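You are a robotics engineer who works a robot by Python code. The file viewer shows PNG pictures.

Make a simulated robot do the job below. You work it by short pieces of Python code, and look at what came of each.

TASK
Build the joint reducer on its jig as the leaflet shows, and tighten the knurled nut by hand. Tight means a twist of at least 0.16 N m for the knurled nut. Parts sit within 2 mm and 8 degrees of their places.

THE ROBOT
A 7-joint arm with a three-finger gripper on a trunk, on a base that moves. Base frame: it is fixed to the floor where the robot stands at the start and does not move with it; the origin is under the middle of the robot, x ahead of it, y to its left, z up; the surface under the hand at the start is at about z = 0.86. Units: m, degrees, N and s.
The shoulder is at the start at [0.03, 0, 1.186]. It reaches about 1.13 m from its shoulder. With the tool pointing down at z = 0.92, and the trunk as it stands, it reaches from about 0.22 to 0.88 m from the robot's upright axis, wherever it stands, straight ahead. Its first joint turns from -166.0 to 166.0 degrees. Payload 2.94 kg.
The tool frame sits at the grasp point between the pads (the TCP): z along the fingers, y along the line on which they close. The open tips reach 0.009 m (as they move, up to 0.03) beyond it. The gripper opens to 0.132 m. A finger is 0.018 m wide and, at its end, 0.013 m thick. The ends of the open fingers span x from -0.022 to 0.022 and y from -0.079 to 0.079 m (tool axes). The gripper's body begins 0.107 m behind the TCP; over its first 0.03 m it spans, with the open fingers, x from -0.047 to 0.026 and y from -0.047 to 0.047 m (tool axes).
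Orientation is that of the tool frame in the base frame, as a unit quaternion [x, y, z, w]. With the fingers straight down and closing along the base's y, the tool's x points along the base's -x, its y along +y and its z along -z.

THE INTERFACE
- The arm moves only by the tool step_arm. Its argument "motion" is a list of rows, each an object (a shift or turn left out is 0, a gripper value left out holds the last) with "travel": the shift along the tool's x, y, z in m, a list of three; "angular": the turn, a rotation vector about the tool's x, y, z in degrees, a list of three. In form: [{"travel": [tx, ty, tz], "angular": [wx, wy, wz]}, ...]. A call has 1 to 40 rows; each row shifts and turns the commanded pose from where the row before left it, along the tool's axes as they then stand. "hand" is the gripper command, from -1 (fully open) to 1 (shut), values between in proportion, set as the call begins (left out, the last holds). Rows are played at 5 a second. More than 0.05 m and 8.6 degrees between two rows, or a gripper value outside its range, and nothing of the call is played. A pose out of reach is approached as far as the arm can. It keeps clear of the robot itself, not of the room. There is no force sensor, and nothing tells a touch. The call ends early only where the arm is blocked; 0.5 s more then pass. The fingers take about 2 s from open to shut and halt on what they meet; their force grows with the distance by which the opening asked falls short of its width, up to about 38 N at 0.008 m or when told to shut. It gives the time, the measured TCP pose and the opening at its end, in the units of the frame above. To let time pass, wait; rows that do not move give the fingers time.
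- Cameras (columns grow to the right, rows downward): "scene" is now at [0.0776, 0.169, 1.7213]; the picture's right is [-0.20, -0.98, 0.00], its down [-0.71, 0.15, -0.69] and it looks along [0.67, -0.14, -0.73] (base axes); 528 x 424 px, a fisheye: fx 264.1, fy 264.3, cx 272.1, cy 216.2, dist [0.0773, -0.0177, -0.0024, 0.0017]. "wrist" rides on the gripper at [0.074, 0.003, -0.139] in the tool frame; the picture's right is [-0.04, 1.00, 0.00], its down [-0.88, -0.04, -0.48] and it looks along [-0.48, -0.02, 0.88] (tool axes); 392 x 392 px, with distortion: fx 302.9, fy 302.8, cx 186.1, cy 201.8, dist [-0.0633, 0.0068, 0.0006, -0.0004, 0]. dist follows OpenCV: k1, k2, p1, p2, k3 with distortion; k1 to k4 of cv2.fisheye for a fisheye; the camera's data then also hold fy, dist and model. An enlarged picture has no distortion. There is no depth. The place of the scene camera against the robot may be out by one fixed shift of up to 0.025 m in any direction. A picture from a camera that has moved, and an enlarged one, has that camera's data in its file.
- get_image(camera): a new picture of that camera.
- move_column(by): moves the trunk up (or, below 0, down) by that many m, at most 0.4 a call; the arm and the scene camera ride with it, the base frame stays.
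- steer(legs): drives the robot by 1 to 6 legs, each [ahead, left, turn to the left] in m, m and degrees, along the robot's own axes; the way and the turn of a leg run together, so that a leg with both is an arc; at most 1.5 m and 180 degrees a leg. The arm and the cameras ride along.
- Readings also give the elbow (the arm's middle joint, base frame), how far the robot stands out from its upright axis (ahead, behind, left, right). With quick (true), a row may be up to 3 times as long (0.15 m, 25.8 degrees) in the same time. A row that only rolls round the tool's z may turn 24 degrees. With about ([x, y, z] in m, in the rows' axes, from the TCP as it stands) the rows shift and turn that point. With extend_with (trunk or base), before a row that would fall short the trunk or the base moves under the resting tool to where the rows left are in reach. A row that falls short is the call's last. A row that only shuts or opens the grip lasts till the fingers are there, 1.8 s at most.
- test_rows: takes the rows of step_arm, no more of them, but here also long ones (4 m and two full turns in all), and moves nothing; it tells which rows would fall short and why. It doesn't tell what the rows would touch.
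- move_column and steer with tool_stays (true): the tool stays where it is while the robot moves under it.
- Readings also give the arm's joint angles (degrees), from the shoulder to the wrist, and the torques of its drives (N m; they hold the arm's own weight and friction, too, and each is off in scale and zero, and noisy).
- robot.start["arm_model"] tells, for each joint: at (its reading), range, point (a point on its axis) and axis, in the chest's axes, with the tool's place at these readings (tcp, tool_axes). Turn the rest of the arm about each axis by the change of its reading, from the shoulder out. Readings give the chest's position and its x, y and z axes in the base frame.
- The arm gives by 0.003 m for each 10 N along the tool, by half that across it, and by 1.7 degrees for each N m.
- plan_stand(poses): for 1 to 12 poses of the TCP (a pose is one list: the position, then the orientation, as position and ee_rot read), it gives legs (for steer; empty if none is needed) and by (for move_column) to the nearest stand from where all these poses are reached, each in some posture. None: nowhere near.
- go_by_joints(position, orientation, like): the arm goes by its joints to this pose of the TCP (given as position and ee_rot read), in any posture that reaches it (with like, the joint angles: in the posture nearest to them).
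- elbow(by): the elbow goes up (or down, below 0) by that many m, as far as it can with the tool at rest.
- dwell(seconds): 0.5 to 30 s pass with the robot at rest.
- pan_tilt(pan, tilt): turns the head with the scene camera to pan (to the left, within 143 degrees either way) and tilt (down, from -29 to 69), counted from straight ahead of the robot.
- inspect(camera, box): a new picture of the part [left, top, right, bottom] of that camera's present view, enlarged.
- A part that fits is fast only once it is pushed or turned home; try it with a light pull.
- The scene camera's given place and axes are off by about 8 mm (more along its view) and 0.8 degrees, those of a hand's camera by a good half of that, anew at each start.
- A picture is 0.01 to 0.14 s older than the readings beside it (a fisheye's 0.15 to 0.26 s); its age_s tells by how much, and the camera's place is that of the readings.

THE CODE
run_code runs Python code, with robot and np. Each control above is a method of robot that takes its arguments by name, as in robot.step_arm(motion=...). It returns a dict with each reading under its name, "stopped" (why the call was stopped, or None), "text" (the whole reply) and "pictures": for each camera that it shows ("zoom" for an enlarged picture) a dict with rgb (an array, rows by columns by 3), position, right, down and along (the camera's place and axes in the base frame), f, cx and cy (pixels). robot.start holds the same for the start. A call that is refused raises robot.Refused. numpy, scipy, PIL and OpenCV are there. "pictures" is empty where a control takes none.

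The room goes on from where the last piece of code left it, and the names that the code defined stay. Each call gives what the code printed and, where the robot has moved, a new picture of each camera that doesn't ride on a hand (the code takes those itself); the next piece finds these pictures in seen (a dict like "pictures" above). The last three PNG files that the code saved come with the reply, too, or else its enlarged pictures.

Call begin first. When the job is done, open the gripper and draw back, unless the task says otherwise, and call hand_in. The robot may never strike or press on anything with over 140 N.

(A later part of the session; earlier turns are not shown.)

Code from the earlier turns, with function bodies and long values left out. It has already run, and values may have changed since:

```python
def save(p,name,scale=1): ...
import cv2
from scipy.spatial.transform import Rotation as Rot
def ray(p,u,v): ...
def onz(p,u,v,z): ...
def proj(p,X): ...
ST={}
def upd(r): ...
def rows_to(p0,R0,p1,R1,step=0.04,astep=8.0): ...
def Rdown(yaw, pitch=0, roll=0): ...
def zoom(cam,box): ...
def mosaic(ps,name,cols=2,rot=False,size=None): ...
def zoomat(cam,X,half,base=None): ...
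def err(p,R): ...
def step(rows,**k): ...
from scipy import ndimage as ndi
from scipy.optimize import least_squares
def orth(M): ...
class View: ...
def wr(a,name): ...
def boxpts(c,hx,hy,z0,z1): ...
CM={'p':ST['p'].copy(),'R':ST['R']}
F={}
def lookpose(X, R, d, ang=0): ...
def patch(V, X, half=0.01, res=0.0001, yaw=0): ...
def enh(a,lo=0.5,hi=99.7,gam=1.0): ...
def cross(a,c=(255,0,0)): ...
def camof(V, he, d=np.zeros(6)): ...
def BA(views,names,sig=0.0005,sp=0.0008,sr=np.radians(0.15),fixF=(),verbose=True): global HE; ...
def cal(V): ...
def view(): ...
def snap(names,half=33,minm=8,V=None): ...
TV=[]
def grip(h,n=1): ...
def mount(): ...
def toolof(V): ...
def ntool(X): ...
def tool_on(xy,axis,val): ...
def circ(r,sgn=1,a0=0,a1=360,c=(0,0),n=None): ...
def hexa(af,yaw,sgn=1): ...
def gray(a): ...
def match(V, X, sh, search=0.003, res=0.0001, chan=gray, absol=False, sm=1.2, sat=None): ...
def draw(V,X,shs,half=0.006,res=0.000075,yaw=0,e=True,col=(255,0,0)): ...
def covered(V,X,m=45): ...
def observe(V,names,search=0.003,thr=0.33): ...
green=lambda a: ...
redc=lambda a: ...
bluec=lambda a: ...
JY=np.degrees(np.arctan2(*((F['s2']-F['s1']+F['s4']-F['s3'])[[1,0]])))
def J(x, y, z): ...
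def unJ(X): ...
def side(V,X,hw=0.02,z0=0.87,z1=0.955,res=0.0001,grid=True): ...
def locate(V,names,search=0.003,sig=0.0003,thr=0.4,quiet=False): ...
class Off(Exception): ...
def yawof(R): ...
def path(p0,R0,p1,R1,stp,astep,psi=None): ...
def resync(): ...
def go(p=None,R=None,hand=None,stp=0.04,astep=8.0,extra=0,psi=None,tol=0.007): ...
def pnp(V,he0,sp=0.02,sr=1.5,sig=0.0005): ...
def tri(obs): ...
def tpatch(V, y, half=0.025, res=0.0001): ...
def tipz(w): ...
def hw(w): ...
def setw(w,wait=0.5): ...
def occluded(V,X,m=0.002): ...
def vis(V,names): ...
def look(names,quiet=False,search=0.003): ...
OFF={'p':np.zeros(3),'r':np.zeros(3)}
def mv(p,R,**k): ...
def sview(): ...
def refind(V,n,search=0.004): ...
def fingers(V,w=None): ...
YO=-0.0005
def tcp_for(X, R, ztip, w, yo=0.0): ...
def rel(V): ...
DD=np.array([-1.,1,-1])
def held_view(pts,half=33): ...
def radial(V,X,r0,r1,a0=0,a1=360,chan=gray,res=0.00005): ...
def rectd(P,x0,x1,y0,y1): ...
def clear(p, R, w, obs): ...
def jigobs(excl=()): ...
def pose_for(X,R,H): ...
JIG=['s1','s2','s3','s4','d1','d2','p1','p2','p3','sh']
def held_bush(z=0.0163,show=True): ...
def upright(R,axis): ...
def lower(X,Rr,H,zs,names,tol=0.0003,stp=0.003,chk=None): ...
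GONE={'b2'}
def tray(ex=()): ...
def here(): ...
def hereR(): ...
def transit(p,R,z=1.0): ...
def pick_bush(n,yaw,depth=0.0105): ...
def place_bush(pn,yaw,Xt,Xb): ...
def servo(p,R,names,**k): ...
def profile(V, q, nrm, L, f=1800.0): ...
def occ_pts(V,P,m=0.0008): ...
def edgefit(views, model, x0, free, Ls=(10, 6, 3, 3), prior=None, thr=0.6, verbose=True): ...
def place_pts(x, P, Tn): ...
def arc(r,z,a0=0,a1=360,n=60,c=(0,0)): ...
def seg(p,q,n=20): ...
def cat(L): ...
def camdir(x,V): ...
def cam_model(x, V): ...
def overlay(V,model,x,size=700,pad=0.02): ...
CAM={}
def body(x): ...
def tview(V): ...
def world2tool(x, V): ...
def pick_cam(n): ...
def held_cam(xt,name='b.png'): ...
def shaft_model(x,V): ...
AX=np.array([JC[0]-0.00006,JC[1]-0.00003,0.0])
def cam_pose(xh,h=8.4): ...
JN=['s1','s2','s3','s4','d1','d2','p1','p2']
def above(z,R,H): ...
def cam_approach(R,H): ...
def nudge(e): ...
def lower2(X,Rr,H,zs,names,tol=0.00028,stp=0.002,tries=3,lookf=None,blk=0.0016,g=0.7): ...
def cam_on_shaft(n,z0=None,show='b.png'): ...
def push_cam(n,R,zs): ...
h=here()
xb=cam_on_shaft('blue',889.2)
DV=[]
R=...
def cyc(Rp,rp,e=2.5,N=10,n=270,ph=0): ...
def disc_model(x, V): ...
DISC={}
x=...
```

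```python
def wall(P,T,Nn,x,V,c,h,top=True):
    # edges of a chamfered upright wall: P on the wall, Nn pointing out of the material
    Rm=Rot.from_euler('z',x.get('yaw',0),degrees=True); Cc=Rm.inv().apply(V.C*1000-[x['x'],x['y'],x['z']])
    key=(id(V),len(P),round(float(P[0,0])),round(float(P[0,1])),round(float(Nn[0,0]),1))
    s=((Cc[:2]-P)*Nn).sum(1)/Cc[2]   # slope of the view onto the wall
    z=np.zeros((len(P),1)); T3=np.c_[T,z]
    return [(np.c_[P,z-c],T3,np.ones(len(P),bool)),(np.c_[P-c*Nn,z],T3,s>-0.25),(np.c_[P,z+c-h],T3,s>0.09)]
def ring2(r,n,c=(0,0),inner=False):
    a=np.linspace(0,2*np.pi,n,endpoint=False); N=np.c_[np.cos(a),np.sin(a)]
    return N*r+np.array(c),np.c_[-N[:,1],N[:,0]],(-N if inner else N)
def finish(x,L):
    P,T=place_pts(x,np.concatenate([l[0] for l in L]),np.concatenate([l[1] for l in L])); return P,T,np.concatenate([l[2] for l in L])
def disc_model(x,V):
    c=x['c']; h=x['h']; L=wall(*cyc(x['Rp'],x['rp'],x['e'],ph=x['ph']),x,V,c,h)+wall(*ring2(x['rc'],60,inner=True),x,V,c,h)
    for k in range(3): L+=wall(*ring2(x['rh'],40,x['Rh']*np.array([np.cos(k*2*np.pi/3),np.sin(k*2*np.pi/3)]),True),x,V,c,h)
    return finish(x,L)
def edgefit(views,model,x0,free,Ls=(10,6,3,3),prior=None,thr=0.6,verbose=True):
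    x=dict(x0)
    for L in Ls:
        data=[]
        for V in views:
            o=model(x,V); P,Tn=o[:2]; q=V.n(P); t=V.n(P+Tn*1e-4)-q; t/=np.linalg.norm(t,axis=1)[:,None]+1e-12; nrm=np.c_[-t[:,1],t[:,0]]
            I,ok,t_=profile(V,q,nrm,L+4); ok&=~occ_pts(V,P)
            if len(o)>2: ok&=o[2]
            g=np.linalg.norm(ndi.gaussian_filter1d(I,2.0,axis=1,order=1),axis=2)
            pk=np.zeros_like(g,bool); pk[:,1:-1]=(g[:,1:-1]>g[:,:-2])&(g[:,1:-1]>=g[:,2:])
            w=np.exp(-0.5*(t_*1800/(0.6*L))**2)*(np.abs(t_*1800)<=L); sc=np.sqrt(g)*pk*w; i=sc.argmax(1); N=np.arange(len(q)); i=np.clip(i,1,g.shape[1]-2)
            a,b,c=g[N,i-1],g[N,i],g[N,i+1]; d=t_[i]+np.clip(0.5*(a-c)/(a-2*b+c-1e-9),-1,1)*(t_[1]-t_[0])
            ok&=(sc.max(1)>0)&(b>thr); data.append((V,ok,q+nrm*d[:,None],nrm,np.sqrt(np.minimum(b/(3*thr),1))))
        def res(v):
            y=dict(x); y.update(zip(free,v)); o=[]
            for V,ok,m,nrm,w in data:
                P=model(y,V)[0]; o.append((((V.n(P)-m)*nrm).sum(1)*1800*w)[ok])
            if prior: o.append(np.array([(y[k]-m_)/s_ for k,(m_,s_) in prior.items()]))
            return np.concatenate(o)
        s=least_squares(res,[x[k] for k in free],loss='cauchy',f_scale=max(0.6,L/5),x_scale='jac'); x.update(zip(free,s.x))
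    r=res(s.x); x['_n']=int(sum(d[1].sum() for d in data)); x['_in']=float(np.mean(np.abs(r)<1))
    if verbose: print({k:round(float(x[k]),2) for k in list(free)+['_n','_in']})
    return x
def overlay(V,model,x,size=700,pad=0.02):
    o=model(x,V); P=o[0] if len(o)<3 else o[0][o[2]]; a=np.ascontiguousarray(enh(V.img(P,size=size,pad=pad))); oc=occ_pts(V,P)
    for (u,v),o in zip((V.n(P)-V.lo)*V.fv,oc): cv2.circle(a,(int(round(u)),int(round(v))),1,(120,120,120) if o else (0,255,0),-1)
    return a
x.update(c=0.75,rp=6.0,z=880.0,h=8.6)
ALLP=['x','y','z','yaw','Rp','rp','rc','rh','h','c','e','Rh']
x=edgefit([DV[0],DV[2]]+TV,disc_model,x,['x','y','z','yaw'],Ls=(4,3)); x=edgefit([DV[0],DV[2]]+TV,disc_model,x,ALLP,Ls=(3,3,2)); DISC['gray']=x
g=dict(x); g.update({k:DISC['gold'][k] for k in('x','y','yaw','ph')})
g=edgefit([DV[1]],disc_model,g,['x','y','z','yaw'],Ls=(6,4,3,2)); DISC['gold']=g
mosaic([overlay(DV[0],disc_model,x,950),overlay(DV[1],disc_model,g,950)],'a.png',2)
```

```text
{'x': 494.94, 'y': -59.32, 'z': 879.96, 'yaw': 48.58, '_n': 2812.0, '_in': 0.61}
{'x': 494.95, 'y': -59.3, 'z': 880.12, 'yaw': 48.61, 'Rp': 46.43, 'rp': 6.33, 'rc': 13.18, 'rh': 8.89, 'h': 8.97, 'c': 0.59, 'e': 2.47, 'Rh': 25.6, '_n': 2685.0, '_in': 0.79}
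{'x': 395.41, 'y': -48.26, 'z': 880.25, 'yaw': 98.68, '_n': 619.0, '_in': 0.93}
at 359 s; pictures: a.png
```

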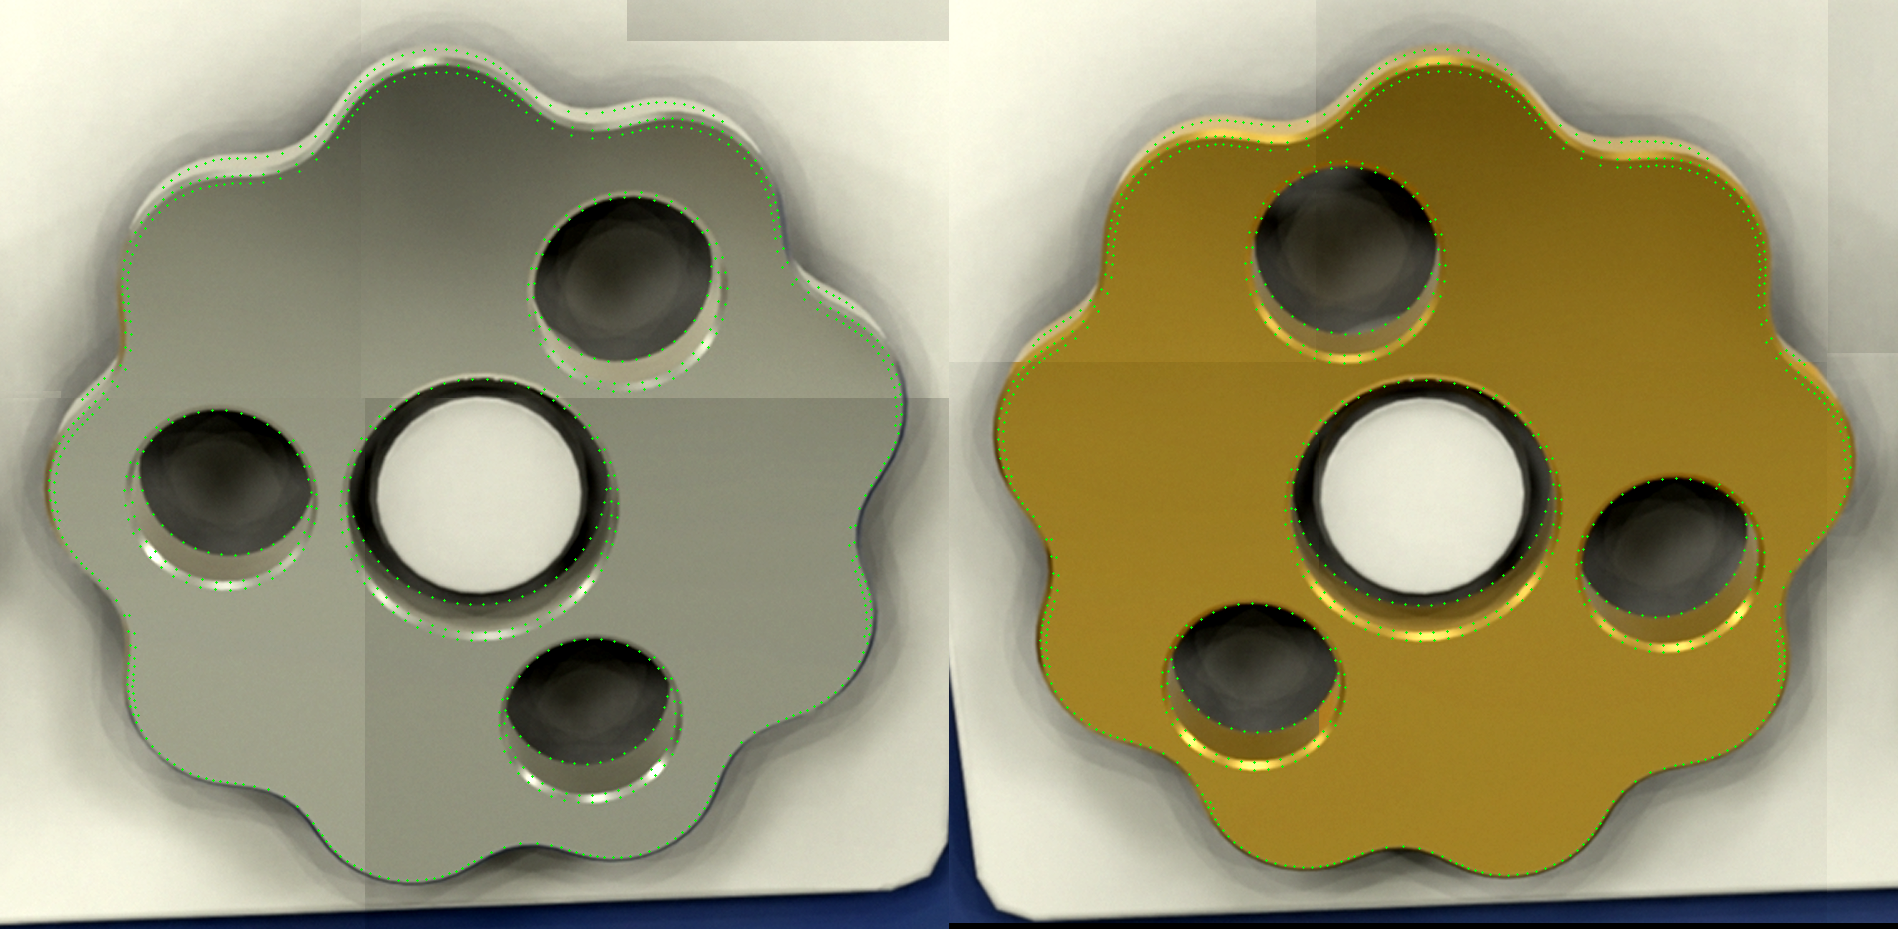

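```python
def disc_model(x,V):
    c=x['c']; h=x['h']; L=wall(*cyc(x['Rp'],x['rp'],x['e'],ph=x['ph']),x,V,x['co'],h)+wall(*ring2(x['rc'],60,inner=True),x,V,c,h)
    for k in range(3): L+=wall(*ring2(x['rh'],40,x['Rh']*np.array([np.cos(k*2*np.pi/3),np.sin(k*2*np.pi/3)]),True),x,V,c,h)
    return finish(x,L)
x=dict(DISC['gray']); x.update(rp=5.8,co=0.7)
x=edgefit([DV[0],DV[2]]+TV,disc_model,x,ALLP+['co'],Ls=(3,3,2,2)); DISC['gray']=x
g=dict(x); g.update({k:DISC['gold'][k] for k in('x','y','yaw','ph')})
g=edgefit([DV[1]],disc_model,g,['x','y','z','yaw'],Ls=(4,3,2)); DISC['gold']=g
edgefit([DV[0]],disc_model,x,['x','y','z','yaw','rx','ry'],Ls=(3,2));edgefit([DV[2]],disc_model,x,['x','y','z','yaw','rx','ry'],Ls=(3,2))
mosaic([overlay(DV[0],disc_model,x,950),overlay(DV[1],disc_model,g,950)],'a.png',2)
P,_,_=cyc(x['Rp'],x['rp'],x['e'],n=3600); print(P[:,0].max(),P[:,0].min(),P[P[:,0].argmin()])
```

```text
{'x': 494.96, 'y': -59.29, 'z': 879.98, 'yaw': 48.6, 'Rp': 46.27, 'rp': 5.61, 'rc': 13.14, 'rh': 8.85, 'h': 8.51, 'c': 0.66, 'e': 2.47, 'Rh': 25.6, 'co': 0.62, '_n': 3481.0, '_in': 0.85}
{'x': 395.42, 'y': -48.24, 'z': 880.09, 'yaw': 98.67, '_n': 864.0, '_in': 0.97}
Traceback (most recent call last):
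  File "code61", line 10, in <module>
    edgefit([DV[0]],disc_model,x,['x','y','z','yaw','rx','ry'],Ls=(3,2));edgefit([DV[2]],disc_model,x,['x','y','z','yaw','rx','ry'],Ls=(3,2))
    ~~~~~~~^^^^^^^^^^^^^^^^^^^^^^^^^^^^^^^^^^^^^^^^^^^^^^^^^^^^^^^^^^^^^
  File "code60", line 37, in edgefit
    s=least_squares(res,[x[k] for k in free],loss='cauchy',f_scale=max(0.6,L/5),x_scale='jac'); x.update(zip(free,s.x))
                         ~^^^
KeyError: 'rx'
at 359 s; pictures: none, as the robot has not moved
```

```python
for n in DISC: DISC[n].update(rx=0,ry=0)
P,_,_=cyc(DISC['gray']['Rp'],DISC['gray']['rp'],2.47,n=3600); RT,RB=P[:,0].max()/1000,-P[:,0].min()/1000; print(RT,RB,P[P[:,0].argmin()])
def ctr(x): return np.array([x['x'],x['y'],x['z']])/1000
def look_part(model,x,free=('x','y','z','yaw'),half=40,ext=0.046,Ls=(10,6,3,2)):
    V=view(); V.cover(boxpts(ctr(x),ext,ext,ctr(x)[2]-0.009,ctr(x)[2]),half=half); V.p,V.Rt=toolof(V)
    x1=edgefit([V],model,x,list(free),Ls=Ls); return V,x1
def rel_servo(model,x,p,R,tol=0.0005,ztol=0.0006,it=5,**k):
    # servo on the part itself: its fitted pose tells where the tool is
    for i in range(it+1):
        V,x1=look_part(model,x,**k)
        if x1['_in']<0.6 or np.linalg.norm(ctr(x1)-ctr(x))>0.005: save(V.base,'a.png',2); raise Off('part not there')
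        d=ctr(x1)-ctr(x); e=np.array(p)+d-V.p; a=(R*V.Rt.inv()).as_rotvec(); a[2]+=np.radians(x1.get('yaw',0)-x.get('yaw',0))
        print('rel',(e*1000).round(2),np.degrees(a).round(2))
        if (np.linalg.norm(e[:2])<tol and abs(e[2])<ztol and np.degrees(np.abs(a).max())<0.6) or i==it: break
        g=1.0 if np.linalg.norm(e)>0.0015 else 0.7; a=a*0.8*(np.degrees(np.abs(a))>0.4); e=e*g
        OFF['p']=OFF['p']+e; OFF['r']=OFF['r']+a; go(CM['p']+e,Rot.from_rotvec(a)*CM['R'],extra=2,tol=0.012)
    return V,x1
def held_part(model,xt,ext=0.046,name='b.png',half=40,Ls=(8,4,3,2)):
    T=tview(view()); T.cover(boxpts(ctr(xt),ext,ext,ctr(xt)[2]-0.009,ctr(xt)[2]),half=half)
    xh=edgefit([T],model,xt,['x','y','z','yaw'],Ls=Ls[:2],verbose=False); xh=edgefit([T],model,xh,['x','y','z','yaw','rx','ry'],Ls=Ls[1:])
    wr(overlay(T,model,xh,800),name); return xh
def pick_disc(n,yaw):
    x=DISC[n]; R=Rdown(yaw); wg=RT+RB; w0=0.098
    pg=tcp_for(ctr(x),R,ctr(x)[2]-0.0075,wg,yo=(RT-RB)/2)
    ph=pg+[0,0,0.016]; transit(ph,R); setw(w0); mv(ph,R,stp=0.02,extra=2)
    rel_servo(disc_model,x,ph,R,tol=0.001,ztol=0.001,it=2)
    mv(pg,R,stp=0.006,extra=2); V,x1=rel_servo(disc_model,x,pg,R)
    setw(wg+0.004); print('w',setw(wg-0.006))
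    V,x1=look_part(disc_model,x1); xt=world2tool(x1,V)
    mv(pg+[0,0,0.010],R,stp=0.004); mv(pg+[0,0,0.05],R,stp=0.015,extra=2); print('w',ST['w'])
    return held_part(disc_model,xt)
XD=pick_disc('gray',-181.4)
```

```text
0.043123962988052315 0.04121678681001969 [-41.21678681  10.84876816]
{'x': 495.82, 'y': -59.61, 'z': 880.94, 'yaw': 48.73, '_n': 840.0, '_in': 0.92}
rel [1.53 0.57 0.27] [-0.14  0.11  0.11]
{'x': 495.25, 'y': -59.77, 'z': 880.45, 'yaw': 49.23, '_n': 341.0, '_in': 0.55}
Traceback (most recent call last):
  File "code62", line 33, in <module>
    XD=pick_disc('gray',-181.4)
  File "code62", line 27, in pick_disc
    rel_servo(disc_model,x,ph,R,tol=0.001,ztol=0.001,it=2)
    ~~~~~~~~~^^^^^^^^^^^^^^^^^^^^^^^^^^^^^^^^^^^^^^^^^^^^^
  File "code62", line 12, in rel_servo
    if x1['_in']<0.6 or np.linalg.norm(ctr(x1)-ctr(x))>0.005: save(V.base,'a.png',2); raise Off('part not there')
                                                                                      ^^^^^^^^^^^^^^^^^^^^^^^^^^^
Off: part not there
at 366 s; pictures: scene, a.png
```

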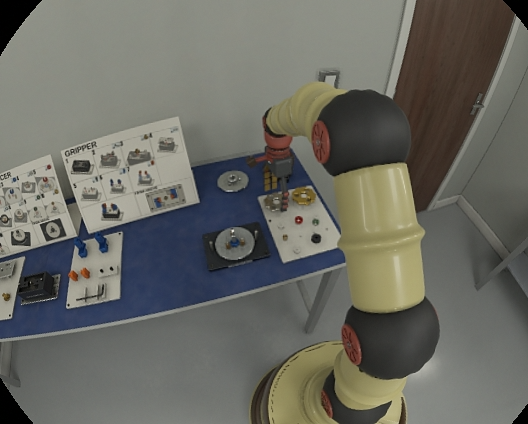

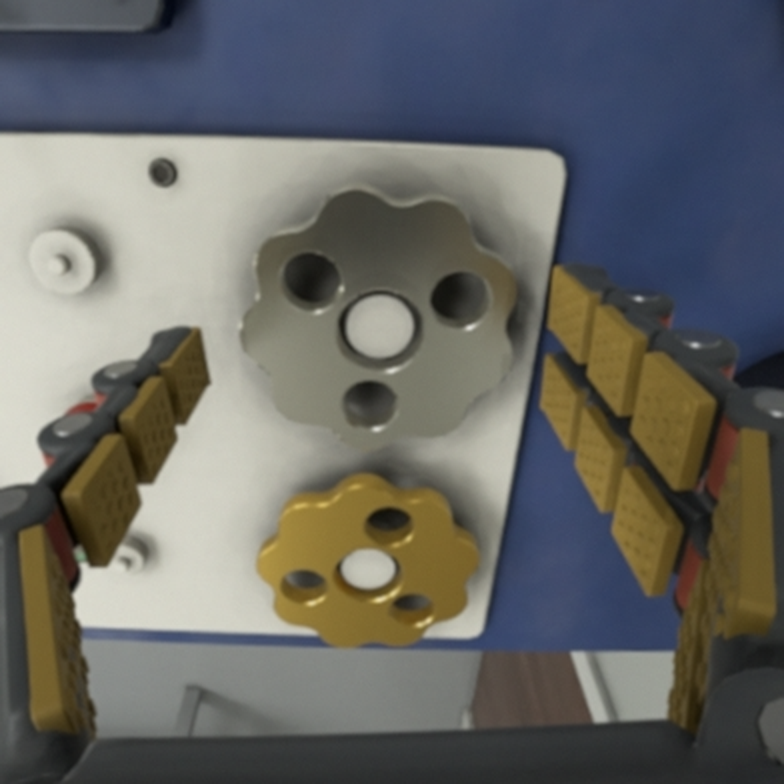

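```python
def coarse(V,model,x,search=0.004,res=0.0002):
    o=model(x,V); P,T=o[:2]; m=o[2] if len(o)>2 else np.ones(len(P),bool); m=m&~occ_pts(V,P); P=P[m]; T=T[m]
    z=x['z']/1000; k=(z-V.C[2])/(P[:,2]-V.C[2]); Q=V.C+(P-V.C)*k[:,None]; N=np.c_[T[:,1],-T[:,0]]; N/=np.linalg.norm(N,axis=1)[:,None]+1e-9
    sh=np.c_[Q[:,:2]-ctr(x)[:2],N][::max(1,len(P)//400)]
    X,s=match(V,ctr(x),sh,search,res,absol=True); y=dict(x); y.update(x=X[0]*1000,y=X[1]*1000); return y
def look_part(model,x,free=('x','y','z','yaw'),half=40,ext=0.046,Ls=(10,6,3,2)):
    V=view(); V.cover(boxpts(ctr(x),ext,ext,ctr(x)[2]-0.009,ctr(x)[2]),half=half); V.p,V.Rt=toolof(V)
    x1=edgefit([V],model,coarse(V,model,x),list(free),Ls=Ls); return V,x1
def held_part(model,xt,ext=0.046,name='b.png',half=40,Ls=(8,4,3,2)):
    T=tview(view()); T.cover(boxpts(ctr(xt),ext,ext,ctr(xt)[2]-0.009,ctr(xt)[2]),half=half); xt=coarse(T,model,xt,0.002)
    xh=edgefit([T],model,xt,['x','y','z','yaw'],Ls=Ls[:2],verbose=False); xh=edgefit([T],model,xh,['x','y','z','yaw','rx','ry'],Ls=Ls[1:])
    wr(overlay(T,model,xh,800),name); return xh
def pick_disc(n,yaw,go_there=True):
    x=DISC[n]; R=Rdown(yaw); wg=RT+RB; w0=0.098
    pg=tcp_for(ctr(x),R,ctr(x)[2]-0.0075,wg,yo=(RT-RB)/2)
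    ph=pg+[0,0,0.016]
    if go_there: transit(ph,R); setw(w0); mv(ph,R,stp=0.02,extra=2)
    rel_servo(disc_model,x,ph,R,tol=0.001,ztol=0.001,it=2)
    mv(pg,R,stp=0.006,extra=2); V,x1=rel_servo(disc_model,x,pg,R)
    setw(wg+0.004); print('w',setw(wg-0.006))
    V,x1=look_part(disc_model,x1); xt=world2tool(x1,V)
    mv(pg+[0,0,0.010],R,stp=0.004); mv(pg+[0,0,0.05],R,stp=0.015,extra=2); print('w',ST['w'])
    return held_part(disc_model,xt)
XD=pick_disc('gray',-181.4,False)
```

```text
{'x': 496.1, 'y': -60.94, 'z': 881.39, 'yaw': 48.62, '_n': 830.0, '_in': 0.94}
rel [ 0.44 -0.3   0.56] [0.06 0.22 0.09]
{'x': 495.45, 'y': -59.48, 'z': 880.98, 'yaw': 48.67, '_n': 852.0, '_in': 0.89}
rel [-0.07 -0.54 -0.13] [-0.08  0.16  0.1 ]
{'x': 495.49, 'y': -59.45, 'z': 881.01, 'yaw': 48.67, '_n': 847.0, '_in': 0.89}
rel [-0.03 -0.39 -0.1 ] [-0.08  0.16  0.11]
w 0.0839
{'x': 495.86, 'y': -58.89, 'z': 880.88, 'yaw': 48.66, '_n': 812.0, '_in': 0.9}
w 0.0839
{'x': 0.21, 'y': 0.14, 'z': -17.03, 'yaw': -129.88, 'rx': -0.35, 'ry': 0.02, '_n': 818.0, '_in': 0.86}
at 372 s; pictures: scene, b.png
```

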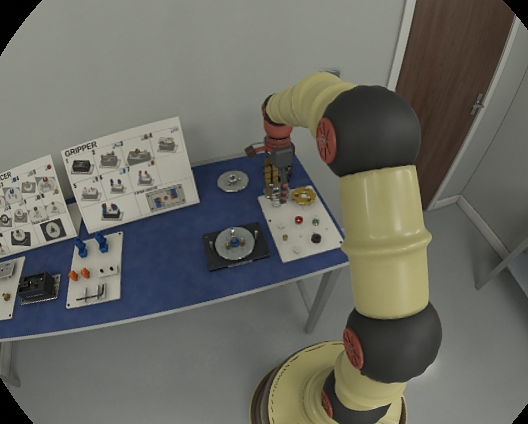

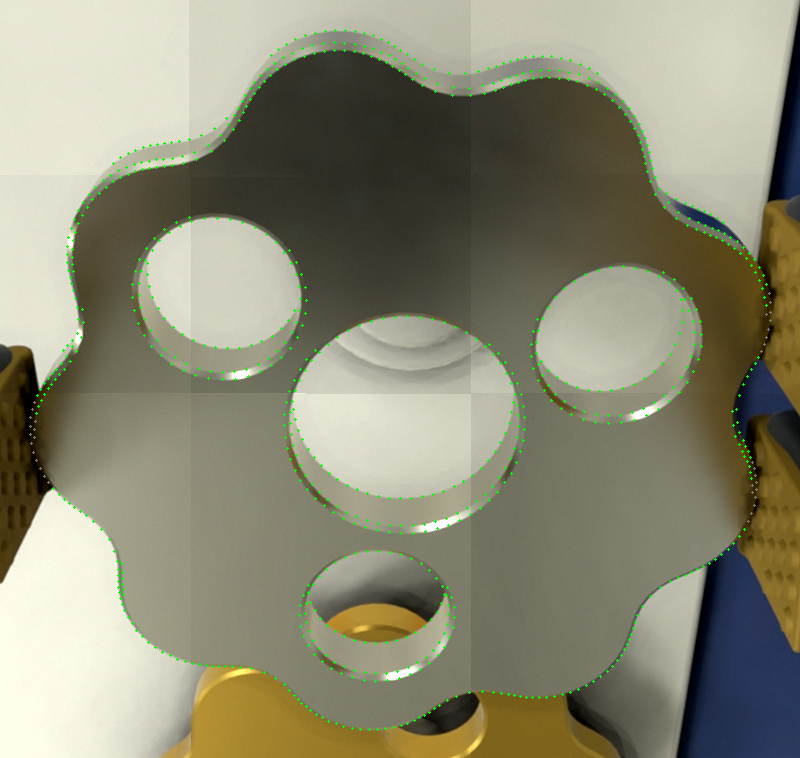

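```python
DM=Rot.from_matrix(np.diag([-1.,1,-1]))
def part_pose(xh,psi,h):
    Rh=Rot.from_rotvec(np.radians([xh.get('rx',0),xh.get('ry',0),0]))*Rot.from_euler('z',xh.get('yaw',0),degrees=True)
    R=Rot.from_euler('z',psi,degrees=True)*Rh.inv()*DM; H=(ctr(xh)+Rh.apply([0,0,-h/1000]))*DD; return R,H
R,H=part_pose(XD,JY+30,8.5); print(yawof(R),H)
XC=body(xb)*[1,1,0]; print(unJ(XC))
print(clear(pose_for(XC+[0,0,0.881],R,H),R,0.098,jigobs()))
JS=['s1','s2','s3','s4','d1','d2']
ph=pose_for(XC+[0,0,0.957],R,H); transit(ph,R,z=1.01); mv(ph,R,stp=0.015,extra=2)
servo(ph,R,JS,at=H,tol=0.001,ztol=0.001,it=3)
ph=pose_for(XC+[0,0,0.915],R,H); mv(ph,R,stp=0.008,extra=2)
servo(ph,R,JS,at=H,tol=0.0006,ztol=0.001,it=4,atol=0.4)
ph=pose_for(XC+[0,0,0.9055],R,H); mv(ph,R,stp=0.004,extra=2)
V=servo(ph,R,JS,at=H,tol=0.0003,ztol=0.001,it=6,atol=0.4,quiet=False)
XD2=held_part(disc_model,XD)
```

```text
153.50565120645945 [-0.00020375  0.00009088  0.02553387]
[-0.07799326  2.43854744  0.        ]
{'shD': np.float64(39.9), 'sh': np.float64(41.8), 'd1': np.float64(40.4), 'd2': np.float64(56.3), 'p1': np.float64(45.8), 'p2': np.float64(29.3), 'p3': np.float64(18.1), 'Bp1': np.float64(43.5), 'Bp2': np.float64(27.0), 'Bp3': np.float64(16.0)}
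servo [-1.1   1.18 -1.82] [ 0.03  0.07 -0.12] 2
servo [-0.03  0.33 -0.68] [ 0.06  0.01 -0.04] 2
servo [-0.29 -1.72  2.07] [0.16 0.33 0.08] 3
servo [0.33 0.1  0.37] [0.16 0.35 0.09] 3
locate {'s1': (0.52, 0.04), 's2': (0.57, 0.12), 'd2': (0.43, 0.06)} [0.  0.7 1.3] [-0.1  -0.18 -0.16]
servo [0.41 0.18 0.65] [0.13 0.31 0.05] 3
locate {'s1': (0.52, 0.04), 's2': (0.57, 0.06), 'd2': (0.42, 0.04)} [-2.1  0.1  0.3] [-0.06 -0.23 -0.08]
servo [-0.22  0.43 -0.01] [0.19 0.01 0.1 ] 3
locate {'s1': (0.52, 0.05), 's2': (0.58, 0.05), 'd2': (0.43, 0.04)} [-1.  -0.1 -0.1] [-0.09 -0.31 -0.02]
servo [ 0.2  -0.09 -0.46] [ 0.18 -0.01  0.09] 3
{'x': 0.18, 'y': 0.14, 'z': -16.99, 'yaw': -129.89, 'rx': -0.33, 'ry': 0.05, '_n': 800.0, '_in': 0.85}
at 383 s; pictures: scene, b.png
```

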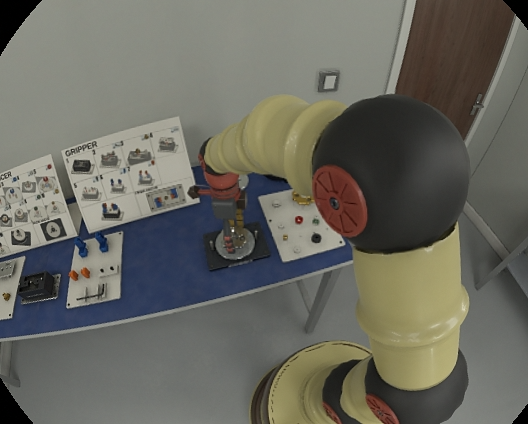

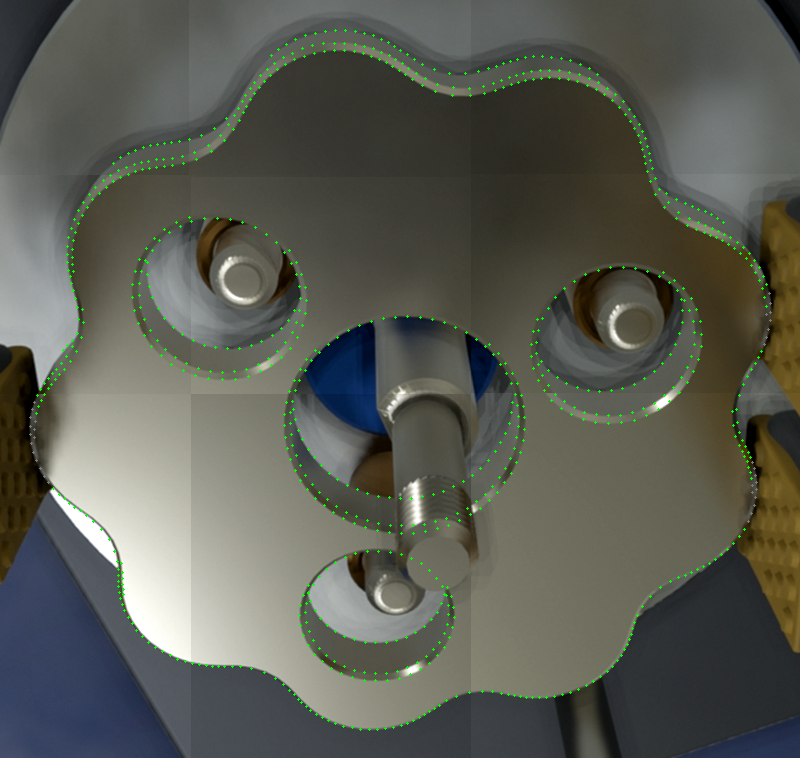

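```python
V=servo(ph,R,JIG,at=H,tol=0.00035,ztol=0.001,it=4,atol=0.4,quiet=False)
V,ok=lower2(XC,R,H,[0.902,0.899,0.891],JIG,tol=0.0004,tries=2)
if ok:
    V=servo(pose_for(XC+[0,0,0.891],R,H),R,JIG,at=H,tol=0.00025,ztol=0.001,it=5,atol=0.5)
    V,ok=lower2(XC,R,H,[0.8885,0.8865],JIG,tol=0.0003,tries=2)
XD2=held_part(disc_model,XD)
```

```text
locate {'s1': (0.52, 0.15), 's2': (0.57, 0.13), 'd2': (0.43, 0.18), 'p2': (0.44, 0.08), 'p3': (0.49, 0.04), 'sh': (0.52, 0.03)} [-0.4 -0.6 -0.9] [ 0.11 -0.16  0.03]
servo [ 0.08 -0.16  0.14] [-0.02 -0.17  0.04] 6
z 902.0 err [ 0.07  0.46 -0.54] [-0.02 -0.15  0.03] 6 w 0.0839 [-20.9, -21.43, -13.32]
z 902.0 err [-0.29  0.13 -0.15] [-0.02 -0.16  0.01] 6 w 0.0839 [-20.66, -21.63, -13.48]
z 899.0 err [ 0.07 -0.83 -0.26] [-0.04 -0.17  0.03] 6 w 0.0839 [-20.99, -21.7, -12.94]
z 899.0 err [ 0.25 -0.14  0.24] [-0.05 -0.15  0.02] 6 w 0.0839 [-21.13, -21.56, -12.98]
z 891.0 err [0.13 0.23 0.23] [-0.   -0.16  0.02] 6 w 0.0839 [-20.78, -21.84, -13.8]
servo [0.13 0.23 0.22] [-0.   -0.16  0.02] 6
servo [0.04 0.08 0.56] [-0.01 -0.14  0.04] 6
z 888.5 err [ 0.13  0.82 -0.35] [-0.03 -0.12  0.03] 6 w 0.0839 [-21.49, -21.69, -13.1]
z 888.5 err [ 0.76  0.07 -0.16] [ 0.01 -0.17  0.02] 6 w 0.0839 [-20.37, -21.69, -13.6]
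z 888.5 err [ 0.66  0.08 -0.07] [ 0.   -0.17  0.03] 6 w 0.0839 [-21.2, -21.16, -12.92]
z 886.5 err [-0.06 -0.47 -0.13] [-0.03 -0.17  0.04] 6 w 0.0839 [-21.45, -21.9, -12.9]
z 886.5 err [ 0.06  0.21 -0.72] [-0.01 -0.14  0.04] 6 w 0.0839 [-21.37, -21.59, -13.17]
{'x': 0.19, 'y': 0.14, 'z': -16.99, 'yaw': -129.89, 'rx': -0.31, 'ry': -0.08, '_n': 751.0, '_in': 0.89}
at 392 s; pictures: scene, b.png
```

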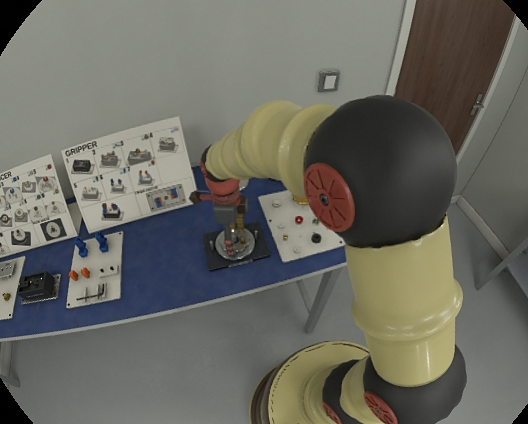

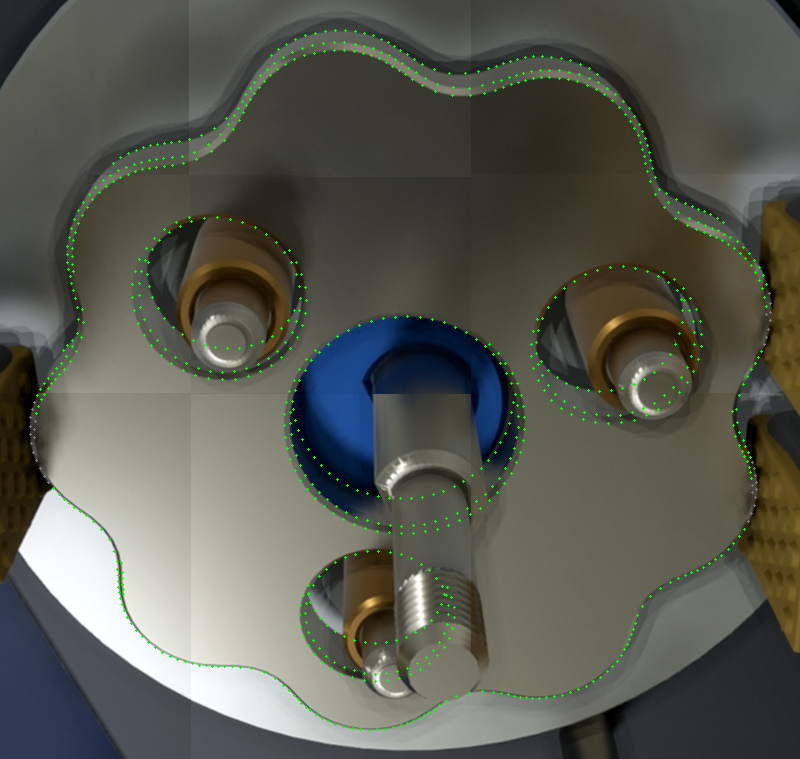

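```python
V,ok=lower2(XC,R,H,[0.884,0.882,0.8806],JIG,tol=0.0004,tries=1)
XD2=held_part(disc_model,XD); print(ok)
```

```text
z 884.0 err [0.2  0.12 0.04] [-0.09 -0.14  0.04] 6 w 0.0839 [-21.49, -21.99, -13.16]
z 882.0 err [-0.15 -0.16 -0.54] [-0.04 -0.16  0.03] 6 w 0.0839 [-21.05, -21.93, -12.98]
z 880.6 err [-0.21 -0.38 -1.07] [-0.11 -0.05  0.  ] 7 w 0.0839 [-19.95, -20.75, -12.5]
z 880.6 err [-0.16 -0.12 -1.08] [-0.21 -0.06  0.01] 6 w 0.0839 [-20.41, -21.27, -13.32]
{'x': 0.19, 'y': 0.14, 'z': -17.0, 'yaw': -129.89, 'rx': -0.36, 'ry': -0.07, '_n': 711.0, '_in': 0.83}
True
at 395 s; pictures: scene, b.png
```

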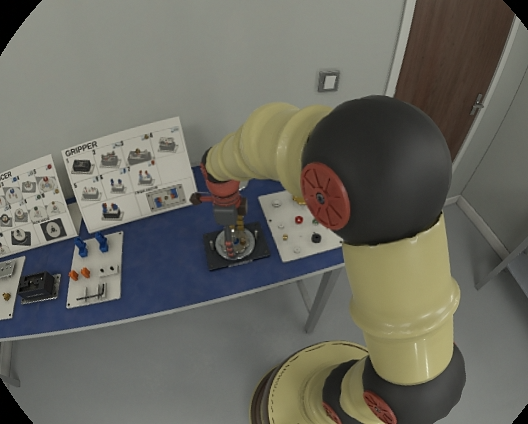

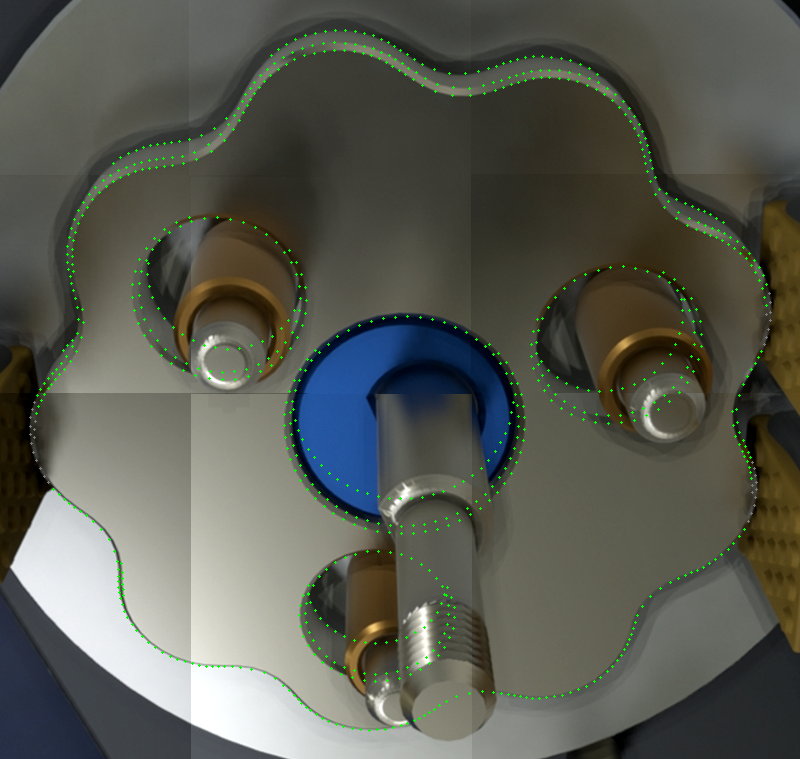

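```python
mv(here()+[0,0,0.0007],R,extra=1); print(setw(0.096)); h=here(); mv([h[0],h[1],0.975],R,stp=0.012,extra=2)
def check_disc(n,c,z,psi):
    V=look(JIG); V.cover(boxpts(c,0.046,0.046,z/1000-0.009,z/1000),half=40)
    x=dict(DISC[n]); x.update(x=c[0]*1000,y=c[1]*1000,z=z,yaw=psi,rx=0,ry=0)
    x=edgefit([V],disc_model,x,['x','y','z','yaw'],Ls=(10,6,4)); x=edgefit([V],disc_model,x,['x','y','z','yaw','rx','ry'],Ls=(4,3,2))
    print('jig',unJ(ctr(x)).round(2),'yaw err',round(x['yaw']-psi,2)); wr(overlay(V,disc_model,x,800),'b.png'); return x
xg=check_disc('gray',XC,889.2,JY+30)
Vs2=sview(); Vs2.at(AX+[0,0,0.90],44); save(Vs2.tiles[0],'a.png',1.5)
```

```text
0.0957
locate {'s1': (0.53, 0.14), 's2': (0.56, 0.13), 'd2': (0.42, 0.19), 'p2': (0.46, 0.07), 'p3': (0.47, 0.02), 'sh': (0.54, 0.03)} [ 0.5  0.6 -0.7] [ 0.02 -0.11  0.01]
{'x': 678.42, 'y': 48.84, 'z': 888.78, 'yaw': 23.48, '_n': 830.0, '_in': 0.77}
{'x': 678.4, 'y': 48.84, 'z': 888.71, 'yaw': 23.48, 'rx': 0.13, 'ry': 0.1, '_n': 774.0, '_in': 0.85}
jig [ -0.18   2.32 888.71] yaw err -0.15
at 399 s; pictures: scene, b.png, a.png
```

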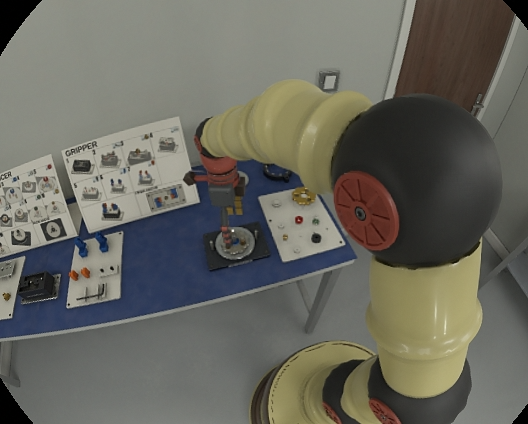

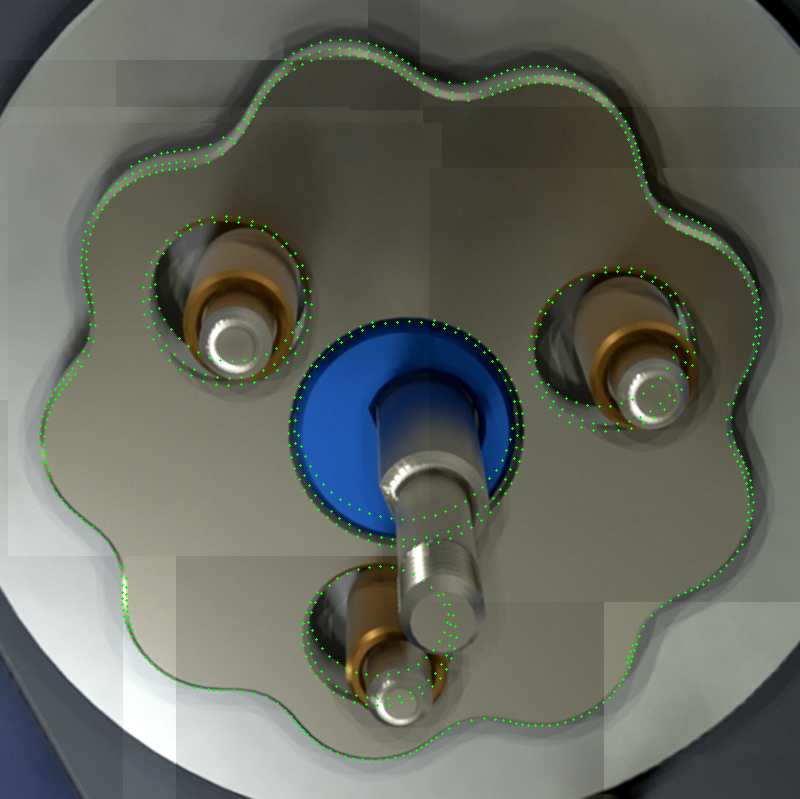

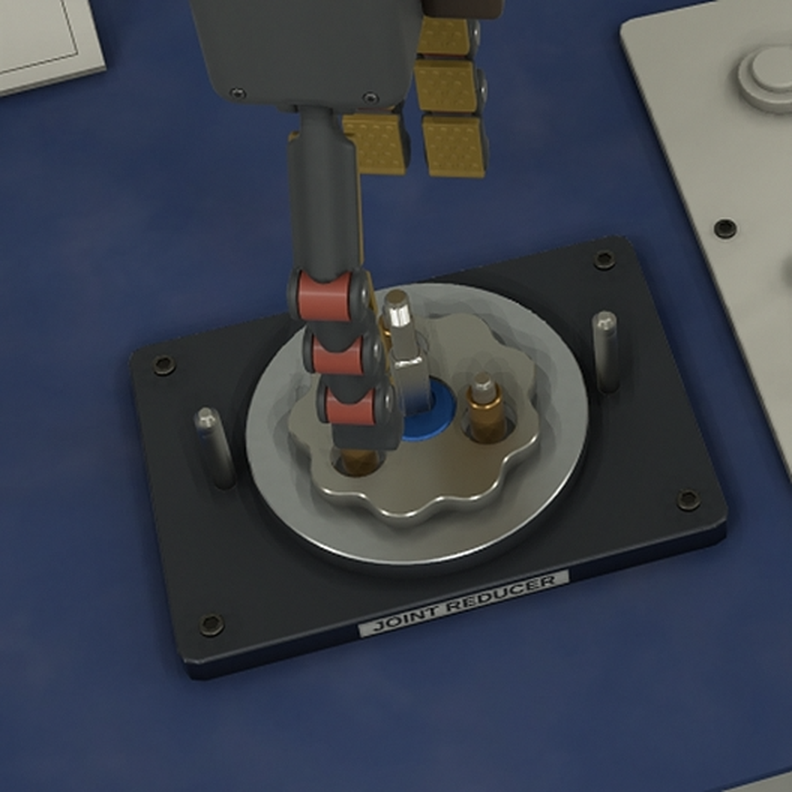

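```python
def pick_cam(n,depth=0.0056):
    x=CAM[n]; yaw=x['yaw']-180; R=Rdown(yaw); B=body(x); w0=0.036
    p=tcp_for(B,R,B[2]+0.010,w0); transit(p,R); setw(w0); mv(p,R,stp=0.02,extra=2)
    V=servo(p,R,tray(),tol=0.0007,ztol=0.001,it=3); V.at(B)
    x1=edgefit([V],cam_model,x,['x','y','yaw'],Ls=(8,4,3))
    if x1['_in']<0.7 or np.hypot(x1['x']-x['x'],x1['y']-x['y'])>1: save(V.base,'a.png',2); raise Off('part not there')
    pg=tcp_for(B,R,B[2]-depth,0.026,yo=0.0003)+R.apply([0.0004,0,0]); mv(pg,R,stp=0.006,extra=2)
    V=servo(pg,R,tray([n]),tol=0.0005,ztol=0.0005,it=6); V.at(B)
    x1=edgefit([V],cam_model,x,['x','y','yaw'],Ls=(8,4,3))
    if x1['_in']<0.7 or np.hypot(x1['x']-x['x'],x1['y']-x['y'])>1: save(V.base,'a.png',2); raise Off('part not there')
    setw(0.029); print('w',setw(0.0205))
    V=look(tray([n]),quiet=True); V.at(B); x1=edgefit([V],cam_model,coarse(V,cam_model,x1,0.002),['x','y','yaw'],Ls=(10,5,3))
    xt=world2tool(x1,V); print({k:round(xt[k],2) for k in('x','y','z','yaw')})
    mv(pg+[0,0,0.010],R,stp=0.005); mv(pg+[0,0,0.05],R,extra=2); GONE.add(n); print('w',ST['w'])
    return held_cam(xt)
XH=pick_cam('red')
```

```text
servo [ 0.31 -0.62 -0.66] [-0.02 -0.34  0.  ] 5
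{'x': 463.78, 'y': 42.2, 'yaw': 13.56, '_n': 289.0, '_in': 1.0}
servo [ 0.84 -0.47 -1.16] [-0.07 -0.34  0.02] 4
servo [ 0.06 -0.37  0.55] [-0.07 -0.3   0.01] 4
servo [ 0.08 -0.36  0.44] [-0.07 -0.31  0.01] 4
{'x': 463.83, 'y': 42.26, 'yaw': 13.56, '_n': 282.0, '_in': 0.99}
w 0.0251
{'x': 464.02, 'y': 42.26, 'yaw': 13.65, '_n': 262.0, '_in': 0.98}
{'x': np.float64(-2.45), 'y': np.float64(-0.43), 'z': np.float64(-22.03), 'yaw': np.float64(180.04)}
w 0.0251
{'x': -2.48, 'y': -0.44, 'yaw': 180.2, '_n': 252.0, '_in': 0.99}
{'x': -2.49, 'y': -0.44, 'z': -21.98, 'yaw': 180.2, 'rx': -0.06, 'ry': 0.35, '_n': 252.0, '_in': 0.99}
at 412 s; pictures: scene, b.png
```

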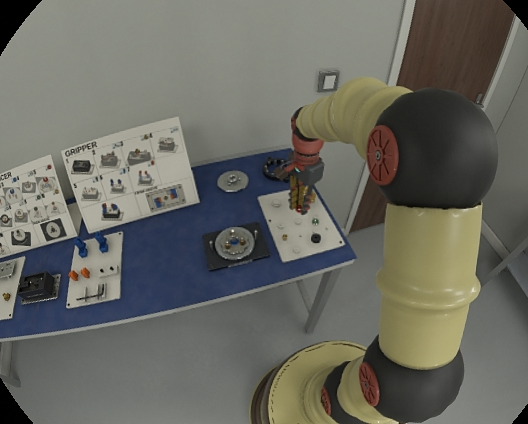

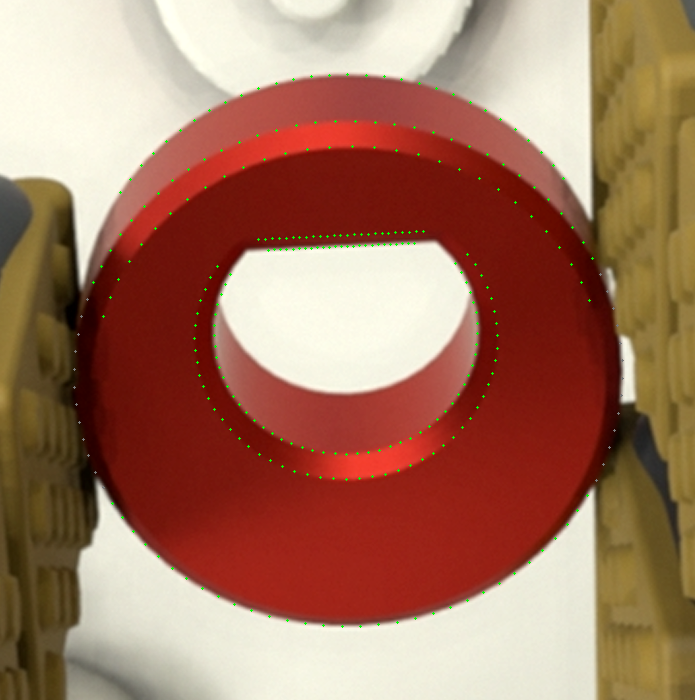

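```python
R,H=cam_pose(XH); print(yawof(R),H)
V=cam_approach(R,H)
V,ok=lower2(AX,R,H,[0.9175,0.9155,0.9135],JN)
if ok: V,ok=lower2(AX,R,H,[0.911,0.9095],JN,tol=0.0004,tries=1)
print(ok,'tips',V.p[2]-tipz(ST['w']))
XH2=held_cam(XH)
```

```text
-96.57536580750288 [ 0.00247918 -0.00044209  0.03043447]
servo [-1.53  0.37  0.83] [ 0.2  -0.29 -0.03] 5
servo [0.16 0.34 0.17] [ 0.17 -0.31 -0.02] 5
servo [-0.37 -1.4  -1.51] [ 0.19 -0.31 -0.01] 5
servo [-0.39  0.52  0.21] [ 0.21 -0.25 -0.02] 5
servo [-0.29  0.38  0.11] [ 0.21 -0.24 -0.01] 5
servo [ 0.29 -0.22  0.75] [ 0.21 -0.27 -0.02] 5
servo [ 0.87 -0.08  0.04] [ 0.21 -0.26 -0.03] 5
servo [-0.44  0.04 -0.38] [ 0.22 -0.31 -0.03] 5
servo [-0.3   0.04 -0.39] [ 0.22 -0.29 -0.02] 5
servo [-0.32  0.04 -0.38] [ 0.22 -0.31 -0.02] 5
servo [0.74 0.31 0.32] [ 0.24 -0.25 -0.02] 5
z 917.5 err [0.41 0.75 0.6 ] [ 0.19 -0.25 -0.03] 5 w 0.0251 [-20.28, -20.49, -12.73]
z 917.5 err [0.46 0.76 0.49] [ 0.2  -0.26 -0.03] 5 w 0.0251 [-19.88, -20.62, -12.98]
z 917.5 err [-0.33 -0.34  0.15] [ 0.2  -0.28 -0.02] 5 w 0.0251 [-19.52, -20.53, -12.83]
z 917.5 err [-0.3  -0.35  0.16] [ 0.19 -0.27 -0.01] 5 w 0.0251 [-19.31, -20.52, -12.54]
z 915.5 err [ 0.41 -0.4  -0.58] [ 0.26 -0.28 -0.01] 5 w 0.0251 [-19.27, -20.36, -12.72]
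z 915.5 err [0.39 0.47 0.29] [ 0.15 -0.3  -0.01] 5 w 0.0251 [-20.15, -20.5, -12.45]
z 915.5 err [0.1  0.22 0.01] [ 0.17 -0.32 -0.01] 5 w 0.0251 [-19.56, -20.3, -12.5]
z 913.5 err [-0.15  0.21 -0.12] [ 0.24 -0.26 -0.03] 6 w 0.0251 [-20.46, -20.13, -12.35]
z 911.0 err [-0.03  0.04 -0.21] [ 0.28 -0.26 -0.04] 6 w 0.0251 [-19.9, -19.95, -11.96]
z 909.5 err [-0.03  0.02 -0.6 ] [ 0.53 -0.26 -0.03] 6 w 0.0251 [-19.33, -18.58, -9.69]
True tips 0.9126884119025069
{'x': -2.48, 'y': -0.45, 'yaw': 180.09, '_n': 252.0, '_in': 0.91}
{'x': -2.67, 'y': -0.44, 'z': -21.53, 'yaw': 180.13, 'rx': 0.02, 'ry': 0.79, '_n': 255.0, '_in': 0.91}
at 432 s; pictures: scene, b.png
```

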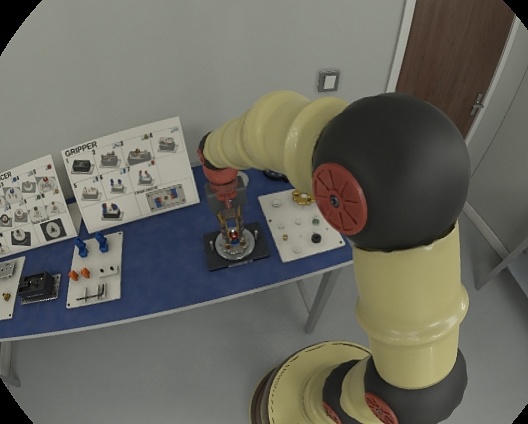

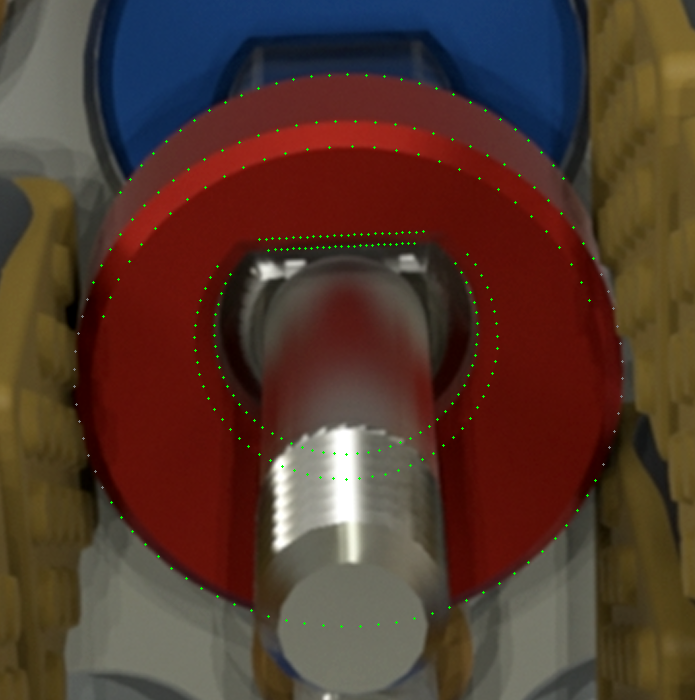

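```python
print(setw(0.034,1.0))
V=look(JN); V.at(AX+[0,0,0.90]); Vs2=sview(); Vs2.at(AX+[0,0,0.90],44)
mosaic([V.tiles[-1],Vs2.tiles[0]],'a.png',2,size=700)
```

```text
0.0344
locate {'s1': (0.55, 0.05), 's2': (0.54, 0.06), 'd1': (0.46, 0.05), 'd2': (0.52, 0.07), 'p1': (0.46, 0.04)} [1.2 0.  0.3] [-0.05  0.09 -0.1 ]
at 434 s; pictures: scene, a.png
```

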